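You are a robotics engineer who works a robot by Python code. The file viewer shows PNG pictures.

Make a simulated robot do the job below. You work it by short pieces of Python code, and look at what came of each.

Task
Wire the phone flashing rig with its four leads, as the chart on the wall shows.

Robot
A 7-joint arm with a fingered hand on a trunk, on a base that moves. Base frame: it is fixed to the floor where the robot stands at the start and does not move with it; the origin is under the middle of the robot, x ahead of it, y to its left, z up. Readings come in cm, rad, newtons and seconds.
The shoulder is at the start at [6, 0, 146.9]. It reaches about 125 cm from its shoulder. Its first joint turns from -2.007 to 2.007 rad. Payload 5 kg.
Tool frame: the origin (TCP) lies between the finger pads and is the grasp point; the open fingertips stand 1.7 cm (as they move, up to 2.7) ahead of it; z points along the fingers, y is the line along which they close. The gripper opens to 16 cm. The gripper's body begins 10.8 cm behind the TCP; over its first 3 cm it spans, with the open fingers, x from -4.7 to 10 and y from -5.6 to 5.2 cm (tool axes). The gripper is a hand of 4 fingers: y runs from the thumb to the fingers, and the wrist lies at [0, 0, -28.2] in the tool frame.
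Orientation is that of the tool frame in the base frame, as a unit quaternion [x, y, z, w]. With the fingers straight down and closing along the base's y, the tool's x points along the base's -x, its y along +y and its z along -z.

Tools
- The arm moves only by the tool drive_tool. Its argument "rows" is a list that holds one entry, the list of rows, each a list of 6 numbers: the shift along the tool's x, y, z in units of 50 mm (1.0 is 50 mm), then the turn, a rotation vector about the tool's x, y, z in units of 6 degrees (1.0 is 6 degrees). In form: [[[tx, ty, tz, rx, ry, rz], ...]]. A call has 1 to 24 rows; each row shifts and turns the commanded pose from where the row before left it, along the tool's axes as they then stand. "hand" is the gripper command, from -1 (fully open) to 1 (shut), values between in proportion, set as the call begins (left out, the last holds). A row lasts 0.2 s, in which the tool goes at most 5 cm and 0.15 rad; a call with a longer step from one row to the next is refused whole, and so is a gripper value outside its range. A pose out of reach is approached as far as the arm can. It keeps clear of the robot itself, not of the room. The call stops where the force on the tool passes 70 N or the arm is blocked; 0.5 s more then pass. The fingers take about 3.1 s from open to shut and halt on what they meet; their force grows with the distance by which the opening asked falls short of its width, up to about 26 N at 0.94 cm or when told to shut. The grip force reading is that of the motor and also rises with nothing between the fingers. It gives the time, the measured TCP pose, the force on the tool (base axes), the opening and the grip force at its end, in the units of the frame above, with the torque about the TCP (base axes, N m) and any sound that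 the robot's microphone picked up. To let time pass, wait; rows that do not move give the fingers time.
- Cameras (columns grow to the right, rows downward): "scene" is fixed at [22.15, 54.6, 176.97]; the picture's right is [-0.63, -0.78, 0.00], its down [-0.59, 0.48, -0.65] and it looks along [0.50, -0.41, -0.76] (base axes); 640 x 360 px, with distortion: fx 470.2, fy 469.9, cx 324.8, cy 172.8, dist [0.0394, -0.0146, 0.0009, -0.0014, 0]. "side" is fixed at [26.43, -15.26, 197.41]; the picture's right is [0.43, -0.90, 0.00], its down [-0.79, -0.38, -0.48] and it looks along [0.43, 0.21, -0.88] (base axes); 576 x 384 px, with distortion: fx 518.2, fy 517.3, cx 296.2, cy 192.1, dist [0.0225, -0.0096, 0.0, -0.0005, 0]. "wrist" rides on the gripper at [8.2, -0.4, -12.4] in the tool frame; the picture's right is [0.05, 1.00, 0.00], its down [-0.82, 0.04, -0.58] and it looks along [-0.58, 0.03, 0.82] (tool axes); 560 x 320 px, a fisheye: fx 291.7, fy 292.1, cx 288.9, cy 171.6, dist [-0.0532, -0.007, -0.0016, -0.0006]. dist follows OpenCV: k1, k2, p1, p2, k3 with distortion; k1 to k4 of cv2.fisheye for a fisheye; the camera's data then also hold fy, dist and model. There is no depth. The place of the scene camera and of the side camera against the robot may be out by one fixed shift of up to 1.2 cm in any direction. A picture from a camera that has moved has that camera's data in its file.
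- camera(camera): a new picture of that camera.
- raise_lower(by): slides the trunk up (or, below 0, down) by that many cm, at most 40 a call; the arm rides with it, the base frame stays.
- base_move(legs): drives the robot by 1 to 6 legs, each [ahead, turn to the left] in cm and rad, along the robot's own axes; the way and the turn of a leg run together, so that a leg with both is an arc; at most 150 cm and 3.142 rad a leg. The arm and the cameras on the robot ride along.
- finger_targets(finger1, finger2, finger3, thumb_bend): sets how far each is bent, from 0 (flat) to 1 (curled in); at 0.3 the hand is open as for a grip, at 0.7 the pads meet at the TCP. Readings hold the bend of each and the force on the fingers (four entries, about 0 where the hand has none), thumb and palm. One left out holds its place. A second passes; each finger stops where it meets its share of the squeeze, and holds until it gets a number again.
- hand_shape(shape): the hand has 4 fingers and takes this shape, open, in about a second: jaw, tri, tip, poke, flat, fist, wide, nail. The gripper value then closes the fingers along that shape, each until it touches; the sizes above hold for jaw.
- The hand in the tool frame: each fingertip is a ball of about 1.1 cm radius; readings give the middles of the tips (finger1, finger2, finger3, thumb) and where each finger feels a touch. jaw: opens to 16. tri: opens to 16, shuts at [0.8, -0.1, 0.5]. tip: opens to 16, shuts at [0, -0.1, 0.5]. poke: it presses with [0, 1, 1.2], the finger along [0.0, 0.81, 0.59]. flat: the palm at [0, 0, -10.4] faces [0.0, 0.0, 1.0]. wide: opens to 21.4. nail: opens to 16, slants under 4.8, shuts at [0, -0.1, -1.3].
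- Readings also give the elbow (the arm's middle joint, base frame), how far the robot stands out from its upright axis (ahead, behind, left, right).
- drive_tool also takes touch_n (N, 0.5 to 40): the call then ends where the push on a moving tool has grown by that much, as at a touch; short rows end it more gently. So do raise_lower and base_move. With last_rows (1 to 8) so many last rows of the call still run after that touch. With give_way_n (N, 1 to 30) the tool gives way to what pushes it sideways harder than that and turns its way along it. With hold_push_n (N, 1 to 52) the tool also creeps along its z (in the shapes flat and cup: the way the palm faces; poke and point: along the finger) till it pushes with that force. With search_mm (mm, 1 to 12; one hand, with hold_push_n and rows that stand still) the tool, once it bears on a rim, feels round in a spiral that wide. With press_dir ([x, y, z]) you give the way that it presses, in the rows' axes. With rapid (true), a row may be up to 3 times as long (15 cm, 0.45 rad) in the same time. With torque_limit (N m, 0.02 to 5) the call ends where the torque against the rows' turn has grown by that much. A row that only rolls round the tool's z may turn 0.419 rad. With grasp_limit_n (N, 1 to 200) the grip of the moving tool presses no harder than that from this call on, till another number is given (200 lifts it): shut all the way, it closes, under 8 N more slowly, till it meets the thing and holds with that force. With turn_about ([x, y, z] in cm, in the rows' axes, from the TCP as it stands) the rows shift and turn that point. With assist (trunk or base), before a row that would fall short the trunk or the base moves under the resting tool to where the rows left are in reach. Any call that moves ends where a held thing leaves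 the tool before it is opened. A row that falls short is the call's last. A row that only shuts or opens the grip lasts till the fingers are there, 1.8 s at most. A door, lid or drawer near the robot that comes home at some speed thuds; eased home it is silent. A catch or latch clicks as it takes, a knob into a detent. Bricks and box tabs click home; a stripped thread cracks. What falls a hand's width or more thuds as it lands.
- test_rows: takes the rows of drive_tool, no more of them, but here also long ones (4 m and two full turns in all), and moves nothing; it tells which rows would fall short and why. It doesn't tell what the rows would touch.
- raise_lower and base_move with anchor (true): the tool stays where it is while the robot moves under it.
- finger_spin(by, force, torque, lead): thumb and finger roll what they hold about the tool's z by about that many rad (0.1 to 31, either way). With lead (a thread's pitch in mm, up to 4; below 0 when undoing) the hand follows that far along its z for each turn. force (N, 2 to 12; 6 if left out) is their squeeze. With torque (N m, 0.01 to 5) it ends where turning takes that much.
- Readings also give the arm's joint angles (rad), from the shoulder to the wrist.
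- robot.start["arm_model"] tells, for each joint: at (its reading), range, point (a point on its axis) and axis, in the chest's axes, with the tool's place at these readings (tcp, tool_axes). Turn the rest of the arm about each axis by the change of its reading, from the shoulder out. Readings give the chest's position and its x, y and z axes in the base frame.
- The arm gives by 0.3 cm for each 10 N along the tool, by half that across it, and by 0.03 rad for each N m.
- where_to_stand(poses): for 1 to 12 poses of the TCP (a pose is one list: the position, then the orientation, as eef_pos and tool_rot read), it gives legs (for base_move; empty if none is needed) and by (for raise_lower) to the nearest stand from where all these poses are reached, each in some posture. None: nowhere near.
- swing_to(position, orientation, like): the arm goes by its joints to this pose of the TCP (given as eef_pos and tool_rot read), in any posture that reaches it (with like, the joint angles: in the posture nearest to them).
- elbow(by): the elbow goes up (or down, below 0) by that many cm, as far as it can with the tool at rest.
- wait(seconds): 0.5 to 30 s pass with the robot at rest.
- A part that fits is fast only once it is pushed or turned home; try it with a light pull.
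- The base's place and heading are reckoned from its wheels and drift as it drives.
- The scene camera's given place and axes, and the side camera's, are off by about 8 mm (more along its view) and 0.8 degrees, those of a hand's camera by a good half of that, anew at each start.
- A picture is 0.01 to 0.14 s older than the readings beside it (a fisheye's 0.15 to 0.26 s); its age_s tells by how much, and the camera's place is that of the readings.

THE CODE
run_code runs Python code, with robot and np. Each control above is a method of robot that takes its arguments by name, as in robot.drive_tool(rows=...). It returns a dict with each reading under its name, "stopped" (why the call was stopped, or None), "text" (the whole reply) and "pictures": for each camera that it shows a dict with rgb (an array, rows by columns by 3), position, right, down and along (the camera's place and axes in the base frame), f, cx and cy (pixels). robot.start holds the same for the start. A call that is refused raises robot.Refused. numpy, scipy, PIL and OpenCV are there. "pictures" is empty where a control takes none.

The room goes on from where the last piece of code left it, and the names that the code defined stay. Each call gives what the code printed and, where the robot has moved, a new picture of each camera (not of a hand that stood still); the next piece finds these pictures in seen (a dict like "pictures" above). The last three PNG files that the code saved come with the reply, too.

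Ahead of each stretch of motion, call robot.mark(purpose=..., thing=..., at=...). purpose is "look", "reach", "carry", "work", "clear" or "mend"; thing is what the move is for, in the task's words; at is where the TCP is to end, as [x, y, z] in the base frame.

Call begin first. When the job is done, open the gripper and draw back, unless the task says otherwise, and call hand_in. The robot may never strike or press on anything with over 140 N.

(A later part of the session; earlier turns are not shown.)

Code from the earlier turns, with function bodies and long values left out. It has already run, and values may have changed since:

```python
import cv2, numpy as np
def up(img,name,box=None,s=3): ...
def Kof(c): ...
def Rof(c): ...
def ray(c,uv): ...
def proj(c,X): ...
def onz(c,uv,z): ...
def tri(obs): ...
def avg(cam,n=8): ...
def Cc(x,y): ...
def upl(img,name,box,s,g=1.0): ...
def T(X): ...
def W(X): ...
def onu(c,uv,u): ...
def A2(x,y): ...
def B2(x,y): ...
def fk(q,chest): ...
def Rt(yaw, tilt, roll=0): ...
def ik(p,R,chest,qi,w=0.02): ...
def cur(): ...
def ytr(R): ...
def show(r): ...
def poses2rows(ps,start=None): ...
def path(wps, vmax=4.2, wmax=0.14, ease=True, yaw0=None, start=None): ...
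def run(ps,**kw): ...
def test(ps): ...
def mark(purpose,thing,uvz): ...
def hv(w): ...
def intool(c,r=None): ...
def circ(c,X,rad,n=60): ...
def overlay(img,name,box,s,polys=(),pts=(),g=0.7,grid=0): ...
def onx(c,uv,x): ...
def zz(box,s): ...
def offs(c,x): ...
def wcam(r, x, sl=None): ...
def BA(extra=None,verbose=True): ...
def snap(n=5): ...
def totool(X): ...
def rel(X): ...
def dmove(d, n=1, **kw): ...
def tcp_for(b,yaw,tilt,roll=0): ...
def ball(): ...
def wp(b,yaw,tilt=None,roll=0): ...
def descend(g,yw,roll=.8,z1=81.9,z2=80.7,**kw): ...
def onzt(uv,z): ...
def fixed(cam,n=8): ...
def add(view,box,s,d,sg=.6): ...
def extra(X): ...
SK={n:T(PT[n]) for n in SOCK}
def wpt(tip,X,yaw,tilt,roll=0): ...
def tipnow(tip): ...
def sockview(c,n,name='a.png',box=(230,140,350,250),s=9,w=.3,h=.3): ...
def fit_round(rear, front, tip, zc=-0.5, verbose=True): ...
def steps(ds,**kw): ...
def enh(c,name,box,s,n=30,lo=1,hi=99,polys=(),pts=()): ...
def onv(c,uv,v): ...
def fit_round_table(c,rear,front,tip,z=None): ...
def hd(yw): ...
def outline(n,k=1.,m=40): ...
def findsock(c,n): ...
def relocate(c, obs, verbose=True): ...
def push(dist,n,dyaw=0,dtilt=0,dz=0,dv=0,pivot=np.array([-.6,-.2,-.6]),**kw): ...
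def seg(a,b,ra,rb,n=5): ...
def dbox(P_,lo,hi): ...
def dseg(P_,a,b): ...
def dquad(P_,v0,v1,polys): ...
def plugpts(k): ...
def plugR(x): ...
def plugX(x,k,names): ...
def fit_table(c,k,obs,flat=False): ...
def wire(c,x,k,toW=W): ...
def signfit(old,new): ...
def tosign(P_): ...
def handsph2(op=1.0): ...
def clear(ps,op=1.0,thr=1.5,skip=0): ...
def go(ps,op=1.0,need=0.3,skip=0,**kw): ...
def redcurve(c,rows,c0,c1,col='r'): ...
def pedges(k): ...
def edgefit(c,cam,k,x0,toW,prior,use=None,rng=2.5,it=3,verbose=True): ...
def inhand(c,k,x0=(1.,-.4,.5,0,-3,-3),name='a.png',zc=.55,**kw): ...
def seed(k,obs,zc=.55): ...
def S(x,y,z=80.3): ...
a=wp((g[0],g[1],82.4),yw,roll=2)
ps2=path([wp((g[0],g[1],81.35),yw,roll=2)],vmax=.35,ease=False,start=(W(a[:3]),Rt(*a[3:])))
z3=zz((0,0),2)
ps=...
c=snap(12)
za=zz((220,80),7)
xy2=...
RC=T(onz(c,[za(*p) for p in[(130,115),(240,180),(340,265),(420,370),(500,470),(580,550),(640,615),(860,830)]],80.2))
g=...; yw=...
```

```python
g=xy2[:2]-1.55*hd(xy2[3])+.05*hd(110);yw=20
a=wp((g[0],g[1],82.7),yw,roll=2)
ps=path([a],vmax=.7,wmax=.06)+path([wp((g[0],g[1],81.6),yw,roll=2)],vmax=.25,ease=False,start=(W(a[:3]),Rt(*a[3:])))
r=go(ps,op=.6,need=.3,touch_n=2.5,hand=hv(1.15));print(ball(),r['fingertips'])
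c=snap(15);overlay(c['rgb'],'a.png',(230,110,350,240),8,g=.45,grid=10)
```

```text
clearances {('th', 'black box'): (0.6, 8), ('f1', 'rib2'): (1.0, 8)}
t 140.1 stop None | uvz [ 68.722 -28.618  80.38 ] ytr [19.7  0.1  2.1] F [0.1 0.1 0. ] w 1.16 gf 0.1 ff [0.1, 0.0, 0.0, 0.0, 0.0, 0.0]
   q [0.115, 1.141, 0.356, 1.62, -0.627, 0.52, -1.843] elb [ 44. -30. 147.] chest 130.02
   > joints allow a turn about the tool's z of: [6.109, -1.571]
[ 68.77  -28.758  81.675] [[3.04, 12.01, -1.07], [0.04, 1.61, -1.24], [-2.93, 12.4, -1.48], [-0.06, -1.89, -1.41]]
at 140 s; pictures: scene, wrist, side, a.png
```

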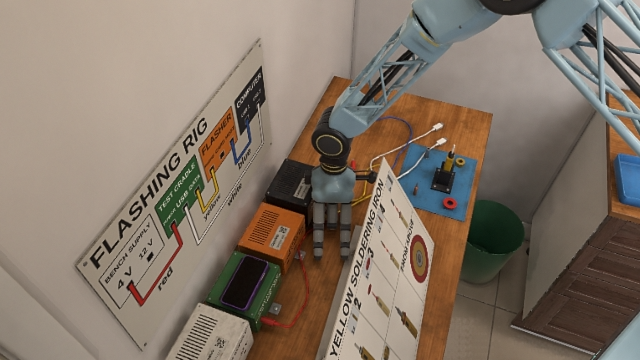

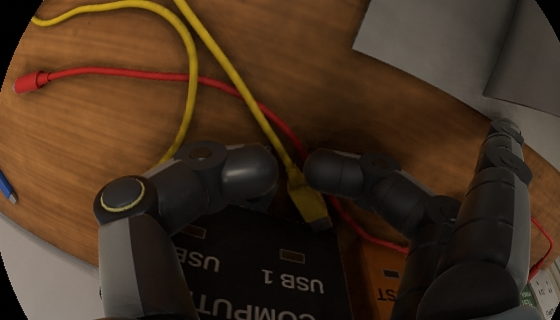

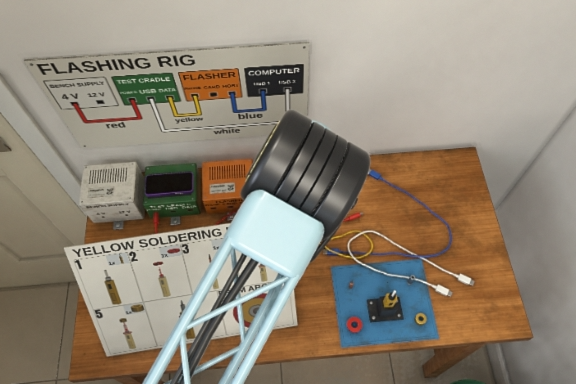

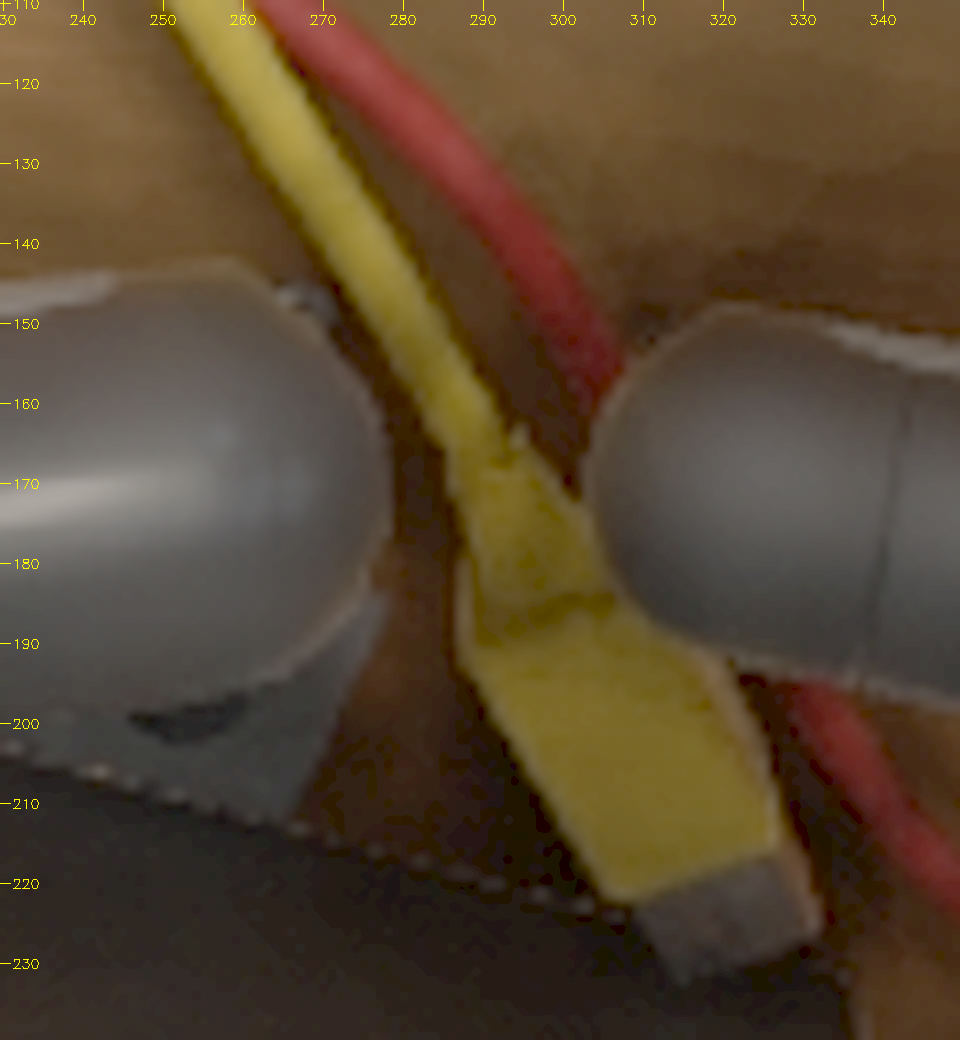

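```python
print('plate corner',T(onz(c,(353.5,49),80.25)).round(2),'rib foot',T(onz(c,(483,93.5),80.25)).round(2),r['bend'])
r=dmove([0,0,-.2],1);print(ball(),r['fingertips'])
c=snap(8);overlay(c['rgb'],'b.png',(0,0,560,320),2,g=.6,grid=40)
```

```text
plate corner [ 62.37 -28.1   80.25] rib foot [ 60.6  -19.87  80.25] [0.04, 0.72, 0.02, 0.58]
t 140.8 stop None | uvz [ 68.794 -28.497  80.3  ] ytr [19.7  0.1  2.1] F [-1.   0.5  0.6] w 1.16 gf 0.1 ff [0.0, 0.0, 0.0, 0.0, 0.0, 0.0]
   q [0.115, 1.143, 0.354, 1.618, -0.627, 0.52, -1.841] elb [ 43. -30. 147.] chest 130.02
   > joints allow a turn about the tool's z of: [6.109, -1.571]
[ 68.841 -28.637  81.595] [[3.04, 11.67, -0.8], [0.04, 1.61, -1.24], [-2.93, 12.4, -1.48], [-0.06, -1.89, -1.41]]
at 141 s; pictures: scene, wrist, side, b.png
```

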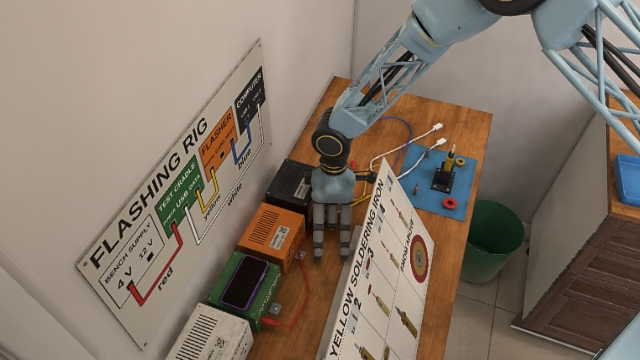

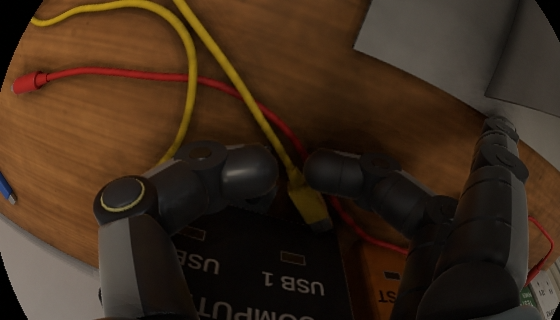

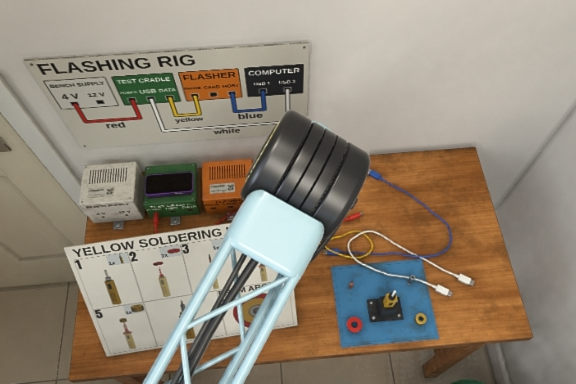

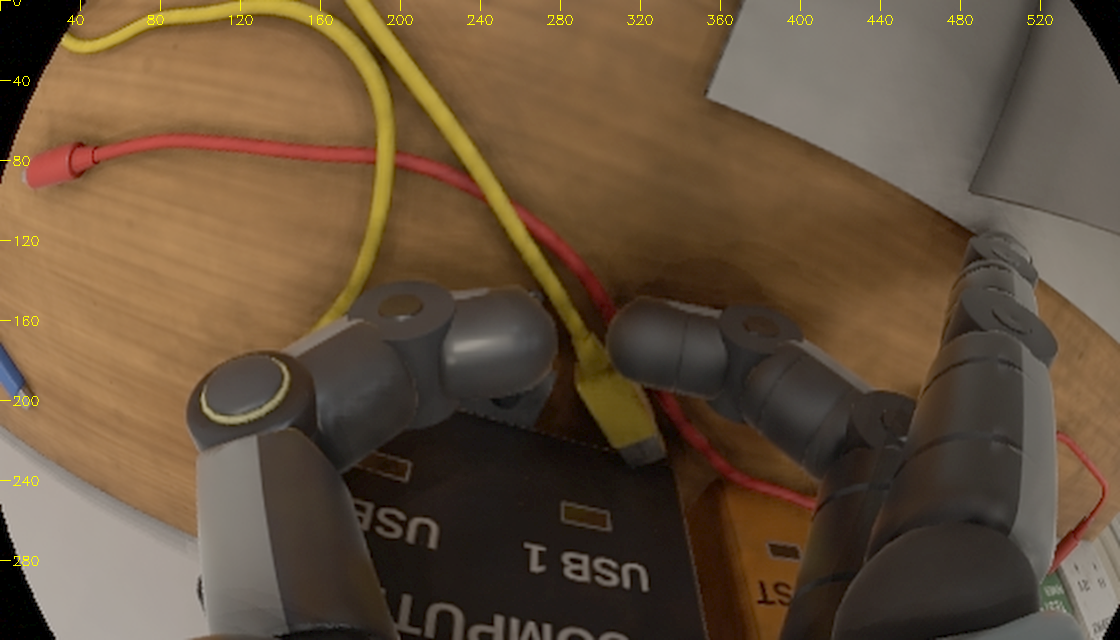

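```python
r=dmove([0,0,-.17],1);print(ball(),r['fingertips'])
c=snap(10);overlay(c['rgb'],'a.png',(230,110,350,240),8,g=.45,grid=10)
```

```text
t 141.6 stop None | uvz [ 68.734 -28.578  80.08 ] ytr [19.7  0.1  2.1] F [0.6 1.8 1.6] w 1.2 gf 0.0 ff [0.1, 0.1, 0.0, 0.0, 0.0, 0.0]
   q [0.115, 1.147, 0.354, 1.618, -0.628, 0.517, -1.843] elb [ 44. -31. 147.] chest 130.02
   > joints allow a turn about the tool's z of: [6.109, -1.396]
[ 68.782 -28.718  81.375] [[3.0, 11.87, -0.99], [0.04, 1.61, -1.24], [-2.93, 12.4, -1.48], [-0.06, -1.89, -1.41]]
at 142 s; pictures: scene, wrist, side, a.png
```

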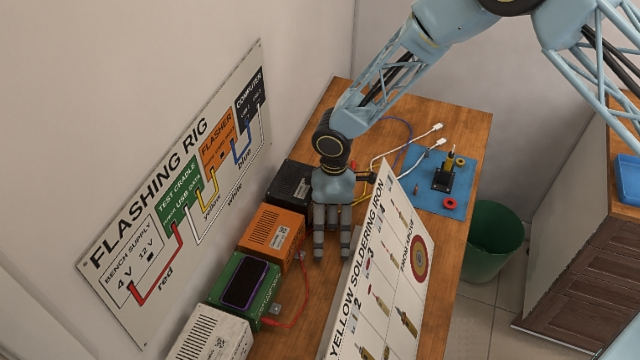

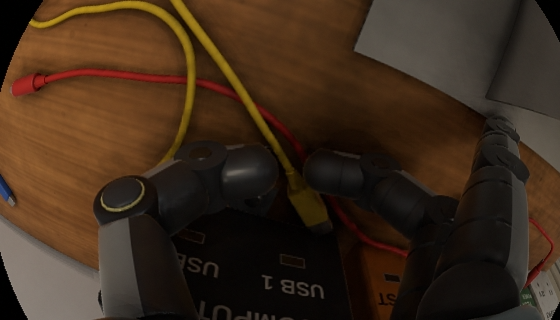

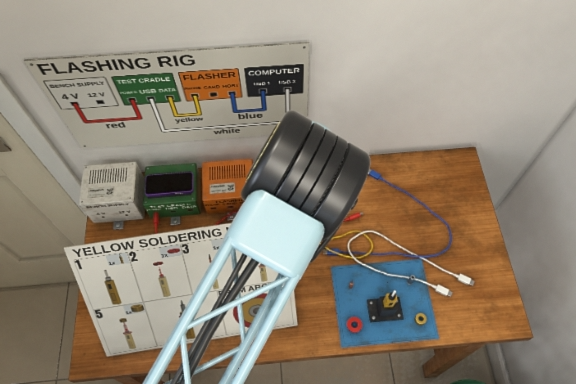

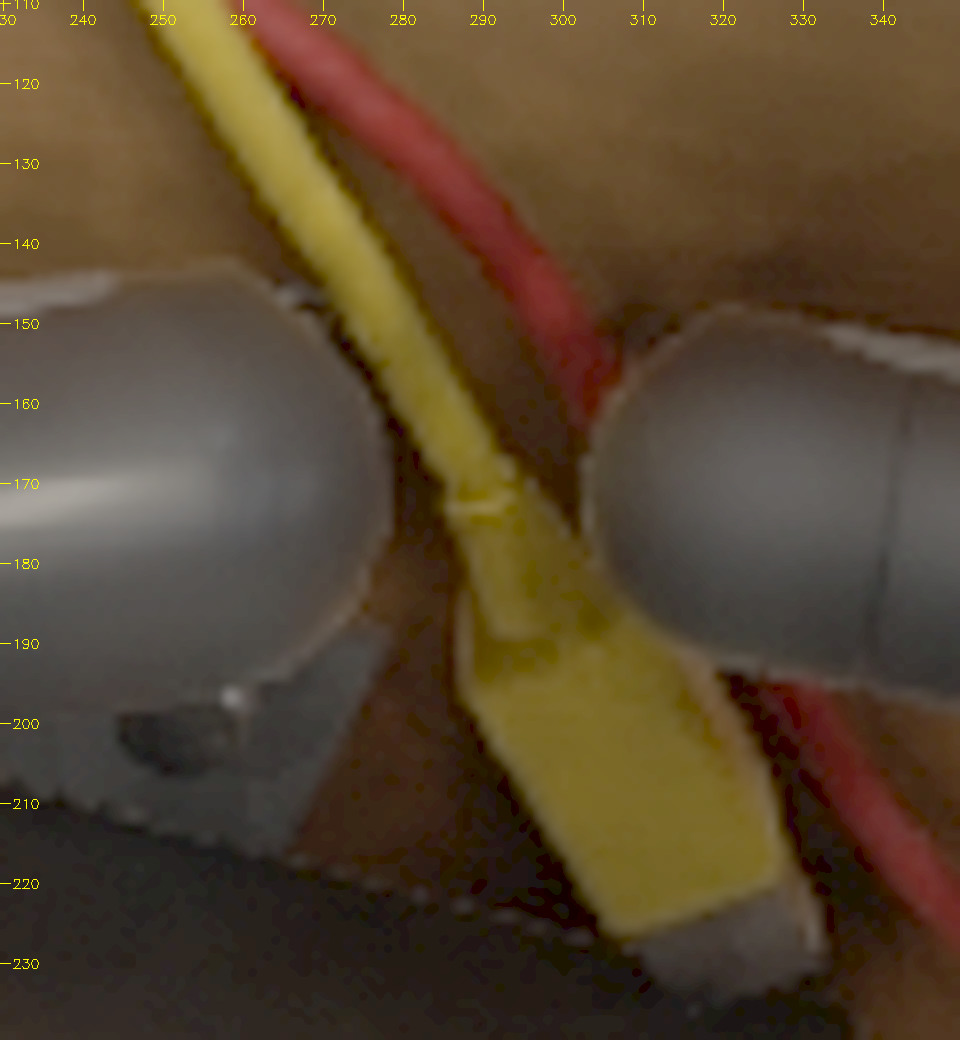

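```python
b=ball();y=ytr(cur()[1])
r=run(path([wp((b[0],b[1]-.08,b[2]+.19),y[0],0,6)],vmax=.5,wmax=.05,ease=False));print(ball())
r=show(robot.drive_tool(rows=[[[0]*6]*5],hand=1,grasp_limit_n=5));print(r['fingertips'])
c=snap(15);overlay(c['rgb'],'a.png',(230,110,350,250),7,g=.45,grid=10)
```

```text
t 142.5 stop None | uvz [ 68.764 -28.666  80.08 ] ytr [19.7  0.   6. ] F [-0.5 -0.1  0.1] w 1.19 gf 0.0 ff [0.0, 0.0, 0.0, 0.0, 0.1, 0.1]
   q [0.171, 1.175, 0.417, 1.578, -0.593, 0.588, -1.911] elb [ 43. -33. 146.] chest 130.02
   > joints allow a turn about the tool's z of: [6.109, -1.396]
[ 68.843 -28.886  81.363]
t 144.5 stop None | uvz [ 68.718 -28.685  80.07 ] ytr [19.9 -0.   5.8] F [-0.9 -0.7 -0.4] w 0.01 gf 5.2 ff [0.0, 3.0, 0.0, 0.1, 0.0, 0.1]
   q [0.173, 1.175, 0.417, 1.58, -0.593, 0.588, -1.911] elb [ 43. -33. 146.] chest 130.02
   > mean force: [-0.38, -0.46, 0.24]
   > touch: [-, [-0.48, 0.59, -0.49], -, -]
   > joints allow a turn about the tool's z of: [6.109, -1.396]
[[3.08, 11.09, -0.41], [0.0, 1.21, -1.1], [-2.93, 11.14, -0.41], [-0.03, -0.93, -1.34]]
at 144 s; pictures: scene, wrist, side, a.png
```

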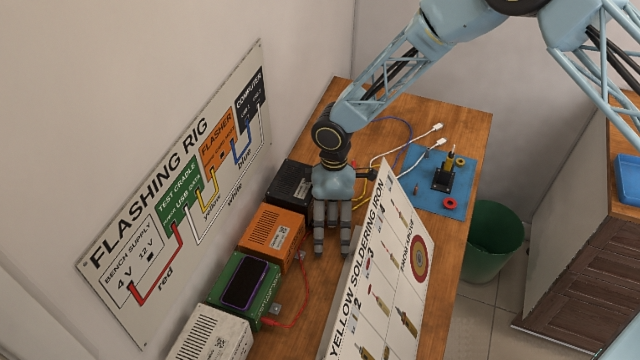

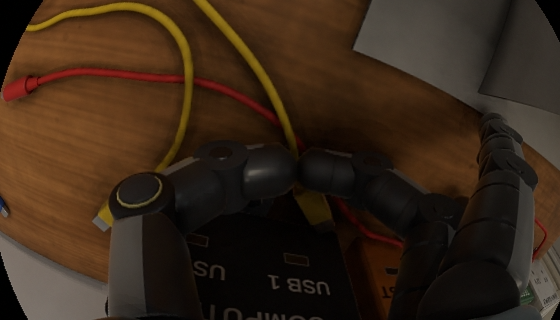

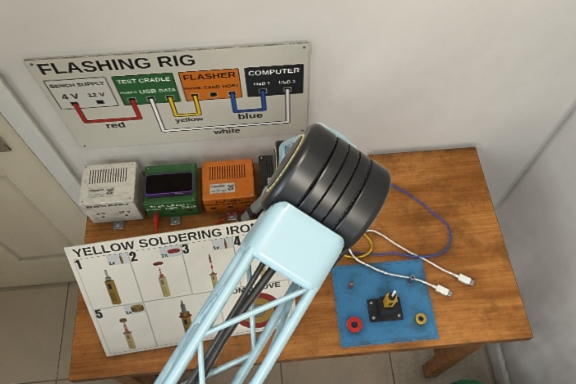

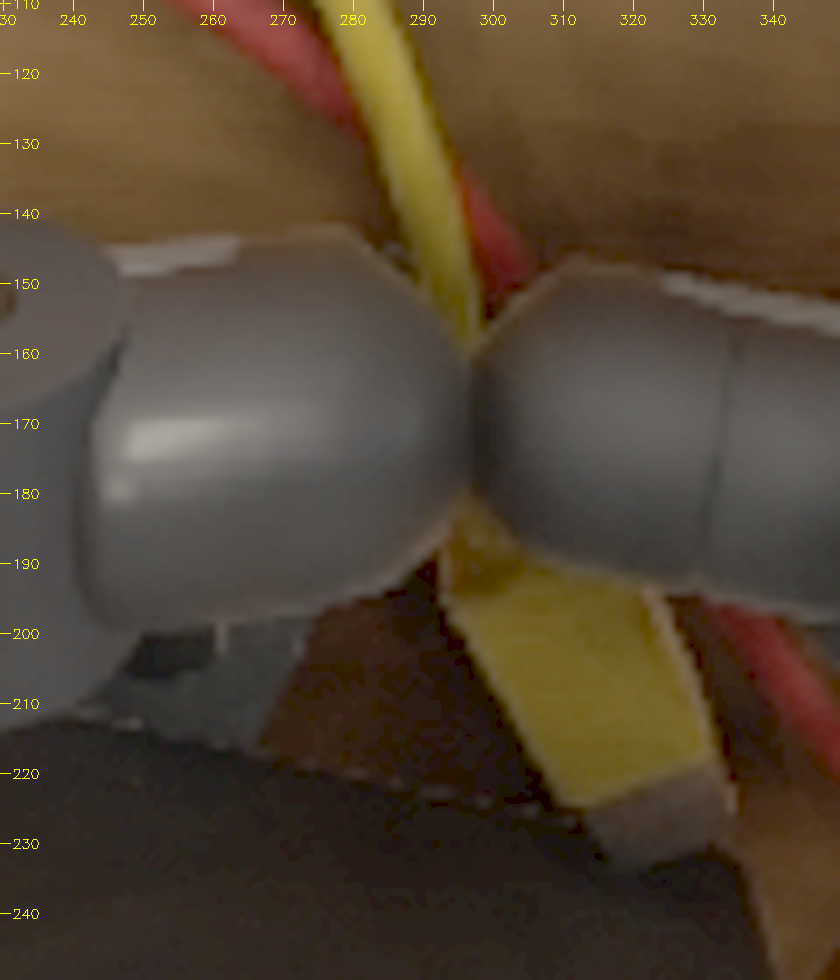

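```python
r=steps([[-.25,-.05,0],[-.25,-.05,0],[-.25,-.05,0],[-.25,-.05,0],[0,0,0],[0,0,0]]);print(ball(),r['fingertips'])
c=snap(15);overlay(c['rgb'],'a.png',(230,110,350,250),7,g=.45,grid=10)
```

```text
t 145.8 stop None | uvz [ 67.813 -28.8    80.2  ] ytr [19.7 -0.1  6.1] F [0.3 0.1 0.8] w 0.01 gf 4.9 ff [1.9, 0.1, 0.1, 0.0, 0.0, 0.0]
   q [0.185, 1.168, 0.415, 1.6, -0.595, 0.579, -1.913] elb [ 42. -33. 146.] chest 130.02
   > mean force: [0.59, 0.37, 1.97]
   > touch: [[3.03, 10.08, 1.05], -, -, -]
   > joints allow a turn about the tool's z of: [6.109, -1.396]
[ 67.894 -29.024  81.482] [[3.01, 10.21, 0.12], [0.0, 1.21, -1.1], [-2.98, 10.04, 0.22], [-0.03, -0.93, -1.34]]
at 146 s; pictures: scene, wrist, side, a.png
```

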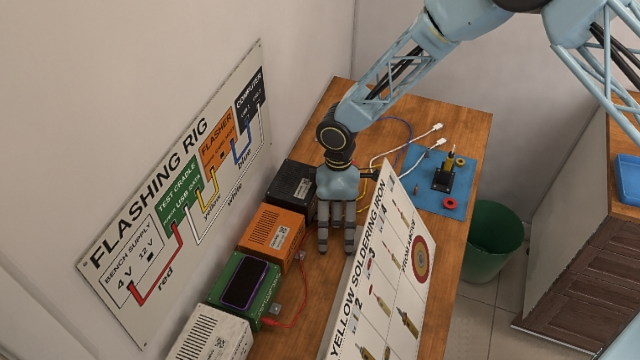

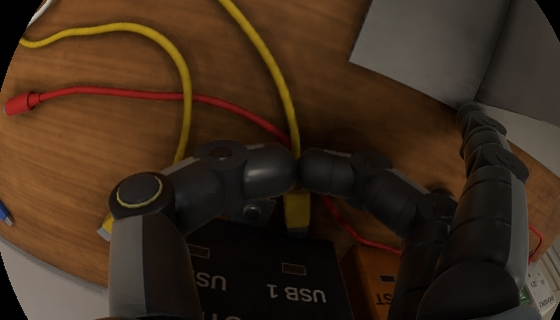

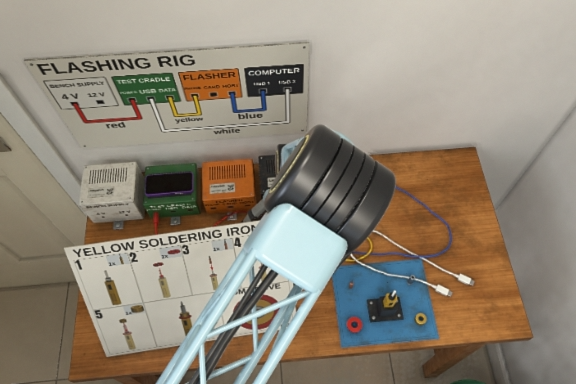

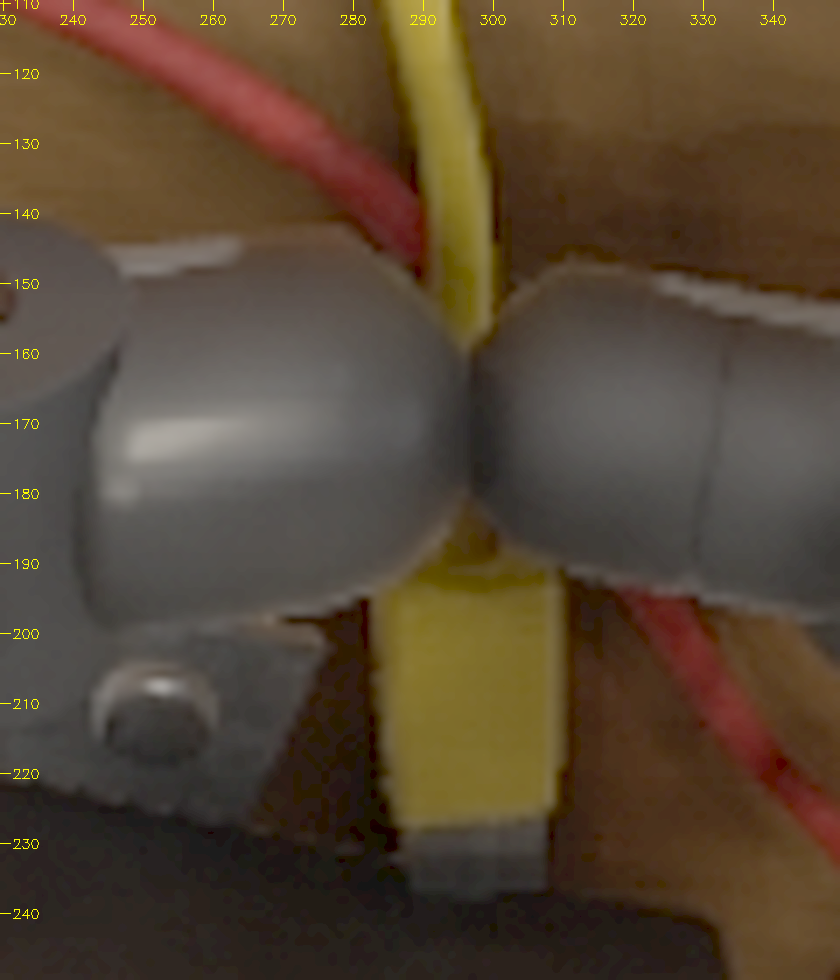

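```python
d=np.r_[hd(20)*.16,0]
r=steps([d]*4,touch_n=3.5);print(ball(),r['fingertips'])
c=snap(15);overlay(c['rgb'],'a.png',(230,110,350,250),7,g=.45,grid=10)
```

```text
t 147.4 stop stopped in row 4: the force on the tool changed by as much as was asked; the commanded pose now lies on the row's line, as far along as the tool got | uvz [ 68.085 -28.636  80.2  ] ytr [19.8  0.   5.9] F [-1.6 -1.5  0.5] w 0.01 gf 3.5 ff [0.0, 1.9, 0.0, 0.0, 0.1, 0.0]
   q [0.178, 1.169, 0.414, 1.595, -0.597, 0.579, -1.911] elb [ 42. -32. 146.] chest 130.02
   > touch: [-, [-0.44, 0.45, -0.59], -, -]
   > joints allow a turn about the tool's z of: [6.109, -1.396]
   > stopped in row 4: the force on the tool changed by as much as was asked; the commanded pose now lies on the row's line, as far along as the tool got
[ 68.164 -28.856  81.483] [[3.0, 10.87, -0.32], [0.0, 1.09, -1.22], [-3.05, 10.74, -0.27], [0.04, -1.0, -1.36]]
at 147 s; pictures: scene, wrist, side, a.png
```

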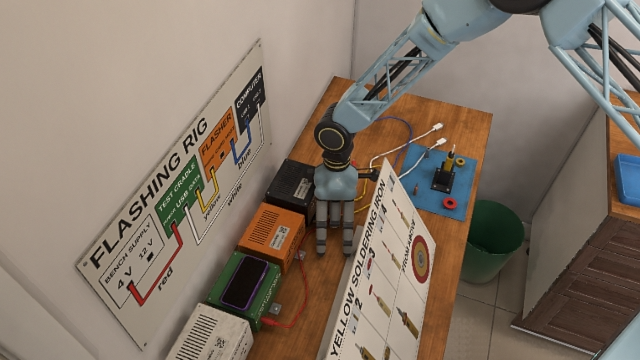

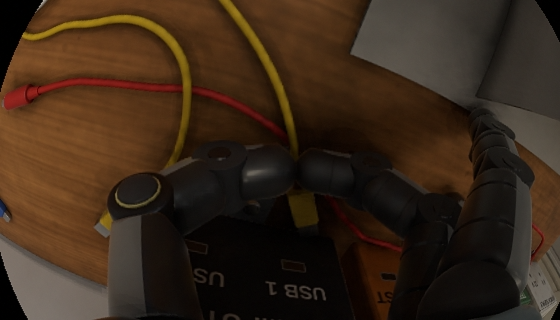

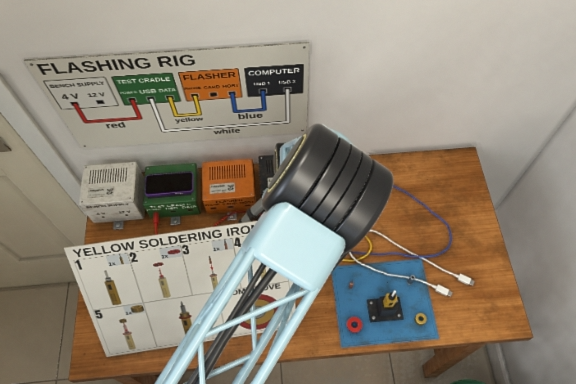

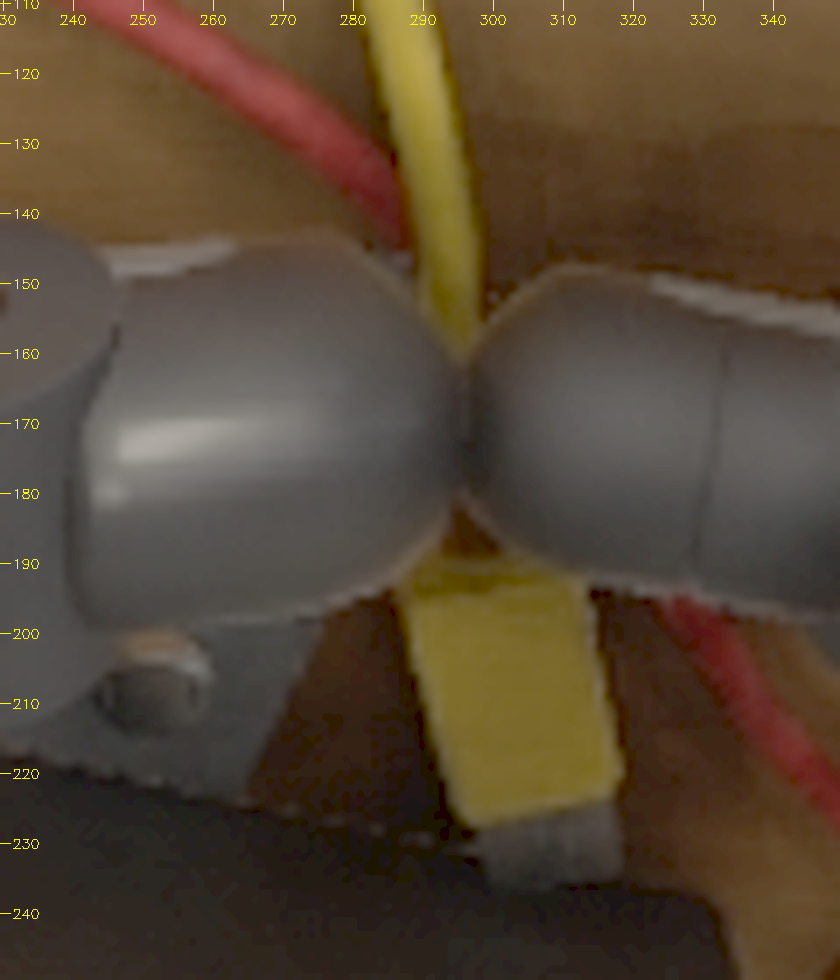

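```python
mark('mend','yellow lead, first plug',T(cur()[0]))
d=np.r_[hd(25)*.12,0]
r=steps([[0,0,0],d,d],hand=hv(1.1));print(ball(),r['fingertips'])
c=snap(15);overlay(c['rgb'],'a.png',(230,110,350,250),7,g=.45,grid=10)
```

```text
t 148.9 stop None | uvz [ 68.452 -28.644  80.11 ] ytr [19.8 -0.   5.8] F [-0.4 -0.1  0. ] w 0.99 gf 0.2 ff [0.1, 0.0, 0.0, 0.0, 0.0, 0.1]
   q [0.175, 1.171, 0.415, 1.587, -0.595, 0.583, -1.909] elb [ 42. -33. 146.] chest 130.02
   > joints allow a turn about the tool's z of: [6.109, -1.396]
[ 68.531 -28.861  81.393] [[2.98, 12.48, -1.53], [-0.02, 1.63, -1.22], [-2.95, 12.5, -1.5], [-0.05, -1.85, -1.24]]
at 149 s; pictures: scene, wrist, side, a.png
```

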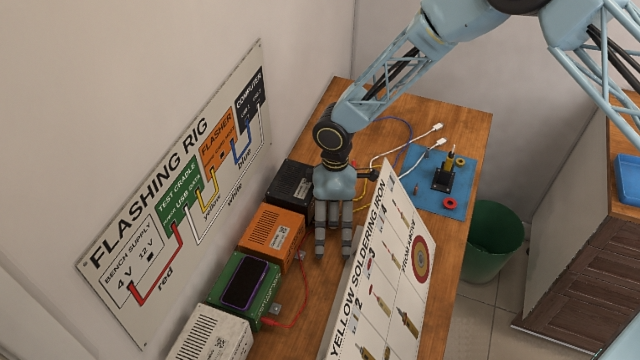

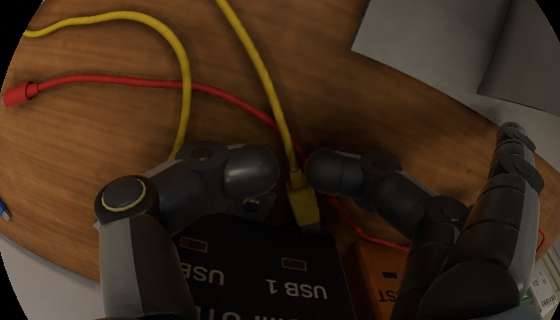

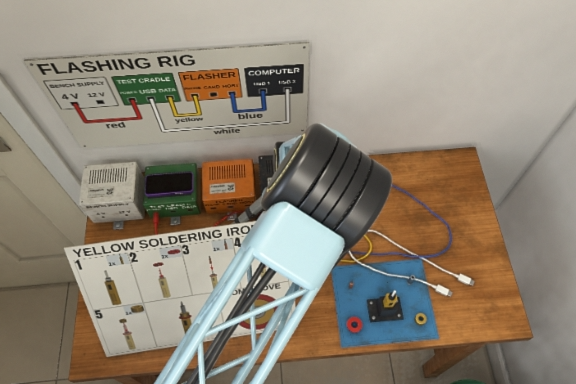

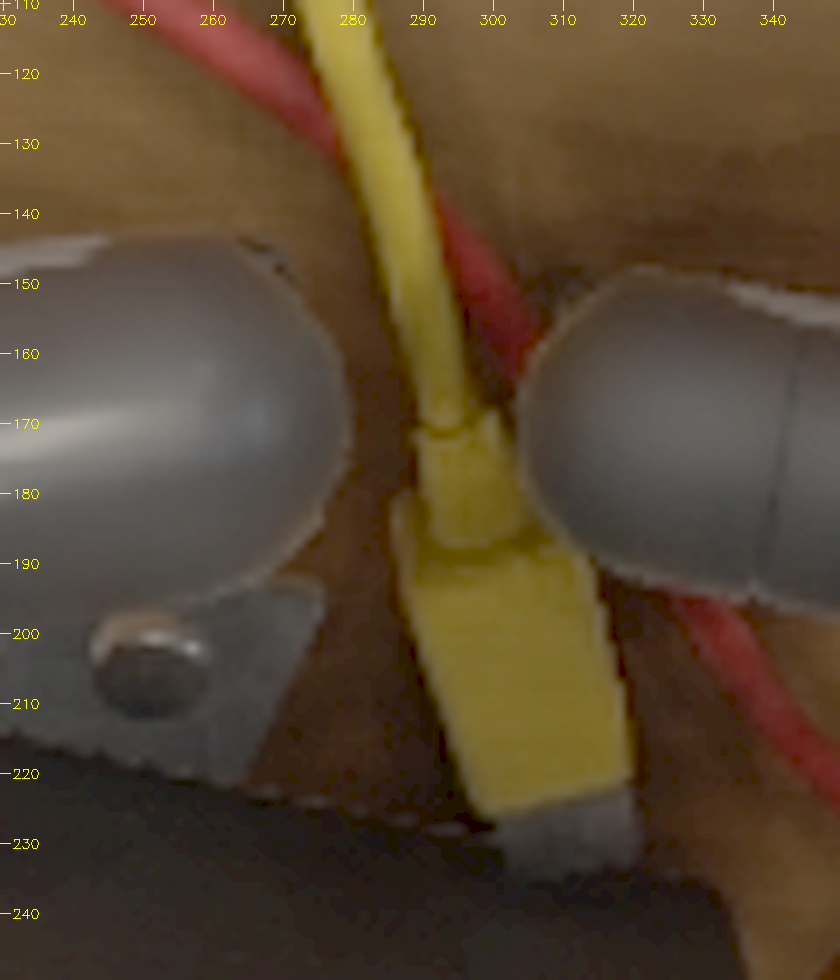

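```python
za=zz((230,110),7)
xy2=fit_table(c,'yel',{'rl':za(585,545),'rr':za(402,580),'fl':za(630,780),'fr':za(478,820),'tl':za(638,862),'tr':za(510,882)},flat=True)
print('rear rel',rel(W(xy2[:3])).round(2),'tool',totool(W(xy2[:3])).round(2))
print('relief end top',rel(onz(c,za(455,428),80.85)).round(2))
print('R',[rel(onz(c,za(*p),80.2)).round(2).tolist() for p in[(300,105),(450,240),(500,320),(710,610),(780,740)]])
print('nail corners',onzt(za(275,255),-.19).round(2),onzt(za(560,280),-.19).round(2))
o={'USB1':None}
print(findsock(c,'USB1'),proj(c,W(SK['USB1'])),findsock(c,'USB2'),proj(c,W(SK['USB2'])))
```

```text
rear [ 69.697 -27.64   80.546] yaw,pitch,roll [35.  -0.   0.1] rms 0.45
rear rel [ 1.51  0.75 -0.85] tool [-1.51  0.56 -0.38]
relief end top [ 0.46  0.43 -0.54]
R [[-1.84, -0.72, -1.19], [-0.75, 0.39, -1.19], [-0.06, 0.81, -1.19], [2.84, 2.82, -1.19], [4.42, 3.71, -1.19]]
nail corners [ 0.62 -1.1  -0.19] [ 0.52  0.98 -0.19]
(array([293.657, 263.72 ]), np.float64(0.7804689257072157)) [294.449 263.514] (array([193.198, 243.797]), np.float64(0.7384764272415931)) [193.179 242.74 ]
at 149 s; pictures: none, as the robot has not moved
```

```python
r=steps([[.14,.25,.05],[.14,.25,.04]]);print(ball())
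c=snap(8);overlay(c['rgb'],'b.png',(230,110,350,250),7,g=.45,grid=10)
r=show(robot.drive_tool(rows=[[[0]*6]*4],hand=1,grasp_limit_n=5));print(r['fingertips'])
c=snap(15);overlay(c['rgb'],'a.png',(230,110,350,250),7,g=.45,grid=10)
```

```text
t 149.8 stop None | uvz [ 68.728 -28.156  80.44 ] ytr [19.8 -0.   5.8] F [ 0.2  0.3 -0.1] w 0.99 gf 0.0 ff [0.0, 0.0, 0.1, 0.0, 0.0, 0.0]
   q [0.166, 1.169, 0.415, 1.587, -0.593, 0.585, -1.902] elb [ 43. -32. 146.] chest 130.02
   > joints allow a turn about the tool's z of: [6.109, -1.396]
[ 68.807 -28.374  81.723]
t 151.3 stop None | uvz [ 68.645 -28.061  80.28 ] ytr [19.8 -0.   5.8] F [-0.8 -0.6  0.1] w 0.36 gf 4.6 ff [0.0, 5.3, 0.1, 0.1, 3.3, 0.0]
   q [0.166, 1.169, 0.417, 1.588, -0.595, 0.585, -1.904] elb [ 43. -32. 146.] chest 130.02
   > mean force: [-0.51, -0.27, 0.42]
   > touch: [-, [-0.6, 0.8, -0.37], -, [0.07, -0.5, -0.51]]
   > joints allow a turn about the tool's z of: [6.109, -1.396]
[[2.98, 10.61, -0.1], [-0.02, 1.46, -1.03], [-3.05, 10.72, -0.12], [0.0, -1.43, -1.4]]
at 152 s; pictures: scene, wrist, side, b.png, a.png
```

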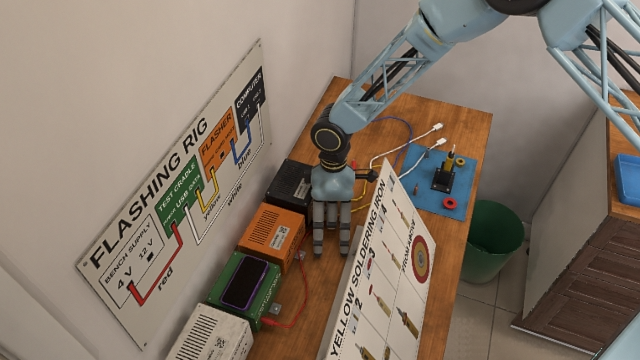

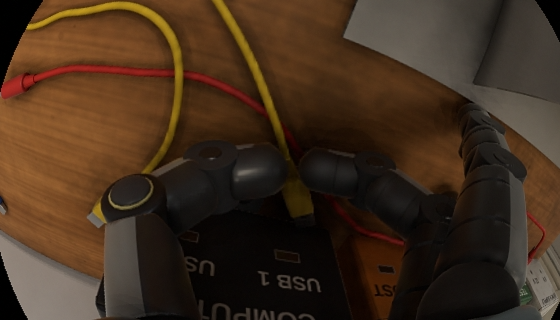

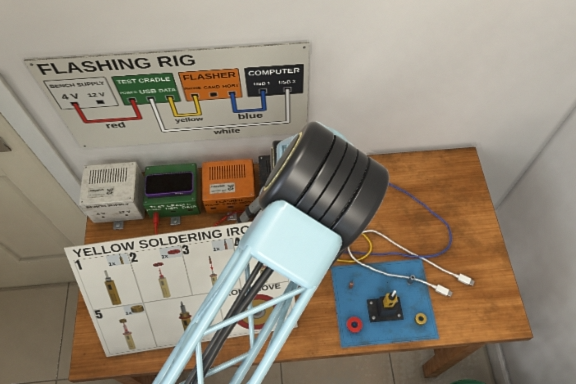

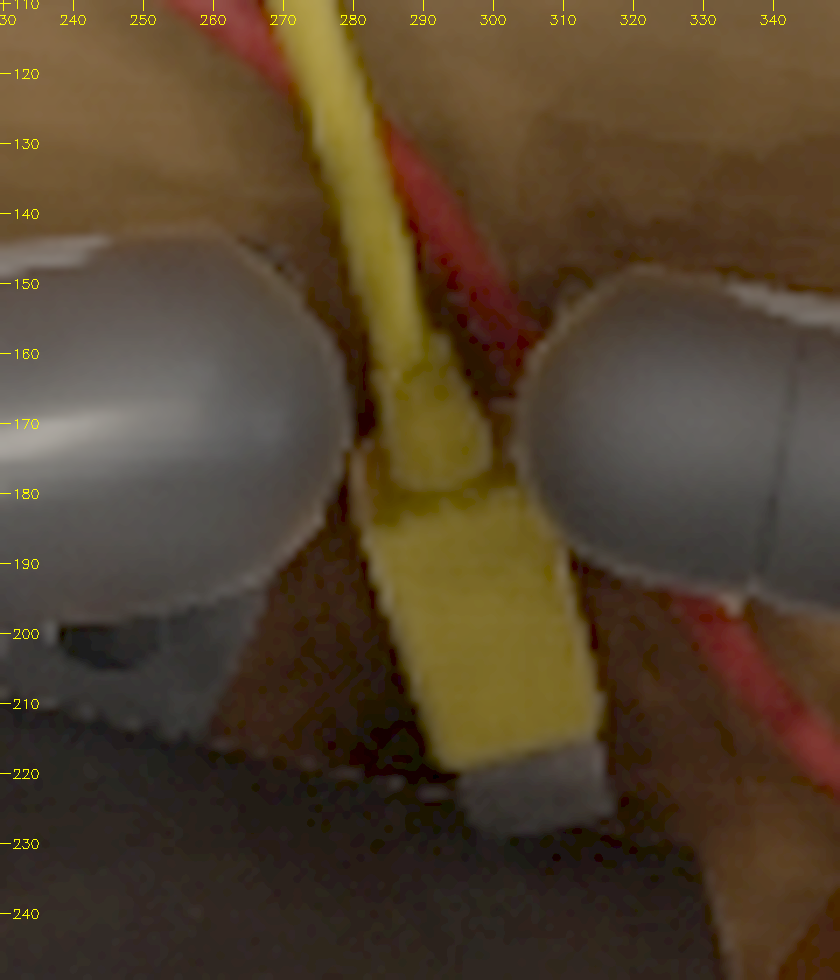

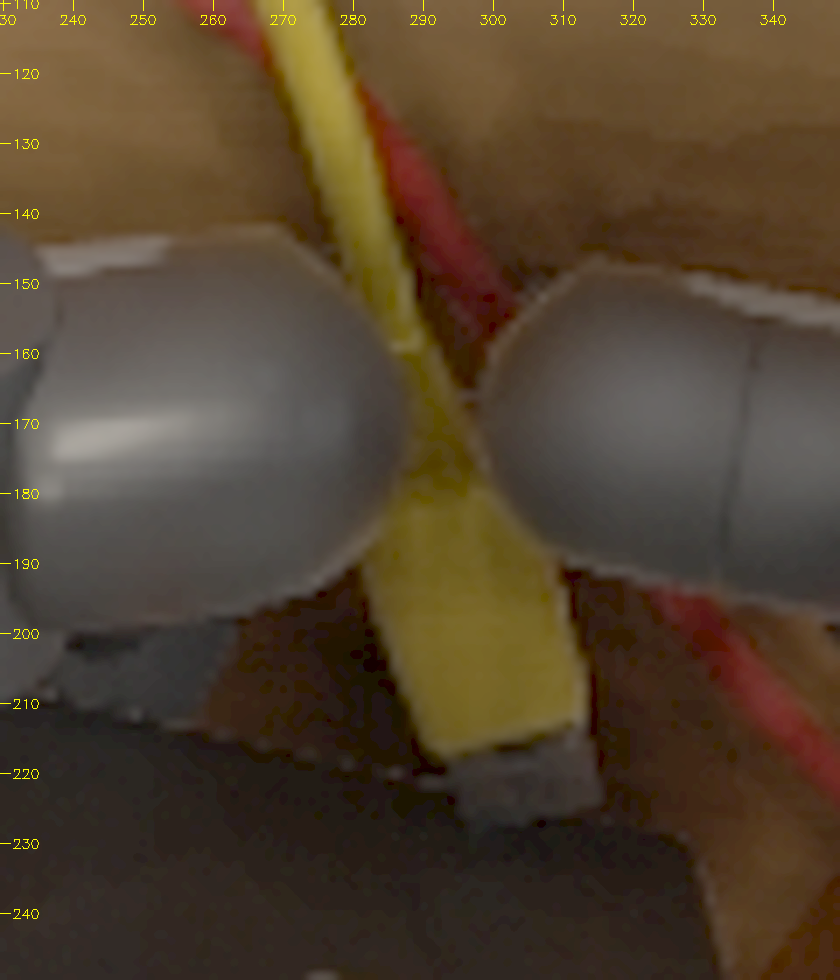

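```python
r=steps([[-.15,0,0],[-.15,0,0],[-.15,0,0],[0,0,0],[0,0,0]]);print(ball(),r['fingertips'])
c=snap(15);overlay(c['rgb'],'a.png',(230,110,350,250),7,g=.45,grid=10)
```

```text
t 153.3 stop None | uvz [ 68.209 -27.954  80.3  ] ytr [19.7  0.   6. ] F [-0.1  0.1 -0.6] w 0.08 gf 2.6 ff [0.0, 2.3, 0.0, 0.0, 2.5, 0.0]
   q [0.168, 1.164, 0.414, 1.602, -0.597, 0.574, -1.899] elb [ 43. -32. 146.] chest 130.02
   > mean force: [-0.34, -0.18, -0.1]
   > touch: [-, [-0.65, 0.4, -0.46], -, [-0.61, -0.34, -0.33]]
   > joints allow a turn about the tool's z of: [6.109, -1.396]
[ 68.288 -28.175  81.583] [[3.0, 10.7, -0.18], [-0.01, 1.0, -1.23], [-3.05, 10.88, -0.23], [-0.03, -1.32, -1.38]]
at 153 s; pictures: scene, wrist, side, a.png
```

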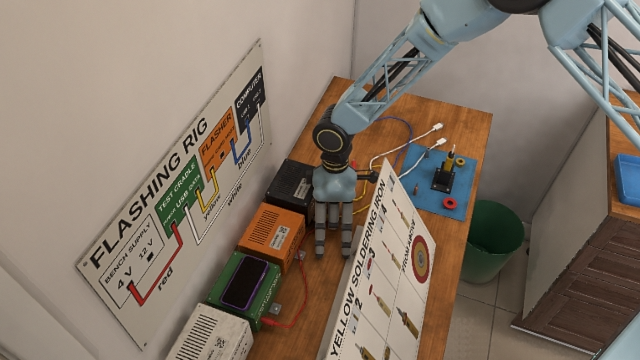

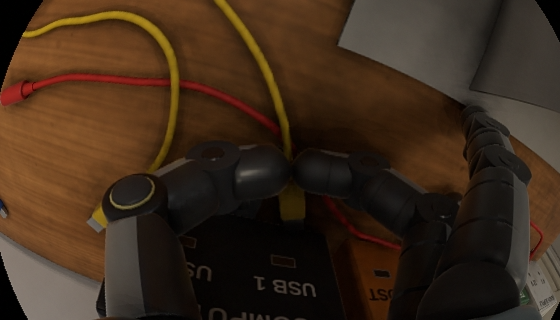

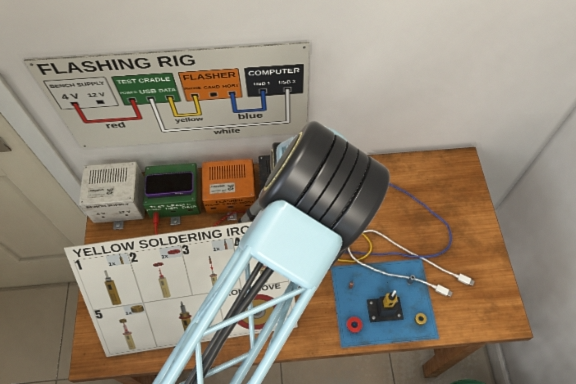

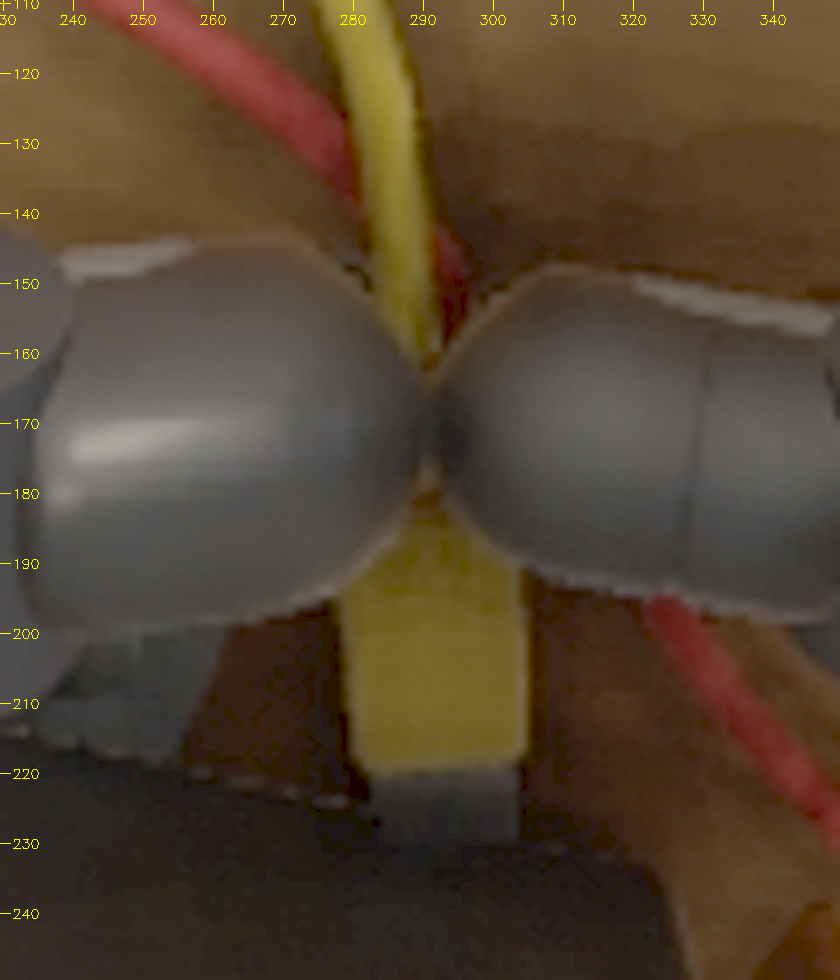

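```python
mark('carry','yellow lead, first plug',[67.6,-11.3,82.8])
r=steps([[-.25,-.05,.1],[-.15,-.05,.6],[-.1,-.05,.8],[0,0,.8]]);print(ball(),r['fingertips'])
c=snap(15);overlay(c['rgb'],'a.png',(230,110,350,250),7,g=.45,grid=10);overlay(c['rgb'],'b.png',(0,0,560,320),2,g=.6,grid=40)
```

```text
t 154.5 stop None | uvz [ 67.893 -28.115  82.62 ] ytr [19.7  0.   6. ] F [-0.3 -0.5  0.1] w 0.08 gf 2.7 ff [0.0, 2.3, 0.1, 0.0, 2.5, 0.0]
   q [0.183, 1.124, 0.426, 1.632, -0.59, 0.588, -1.902] elb [ 42. -33. 148.] chest 130.02
   > touch: [-, [-0.65, 0.3, -0.35], -, [-0.6, -0.43, -0.3]]
   > joints allow a turn about the tool's z of: [6.109, -1.396]
[ 67.971 -28.336  83.903] [[3.08, 10.98, -0.4], [-0.01, 1.0, -1.23], [-2.97, 11.54, -0.71], [-0.03, -1.32, -1.38]]
at 155 s; pictures: scene, wrist, side, a.png, b.png
```

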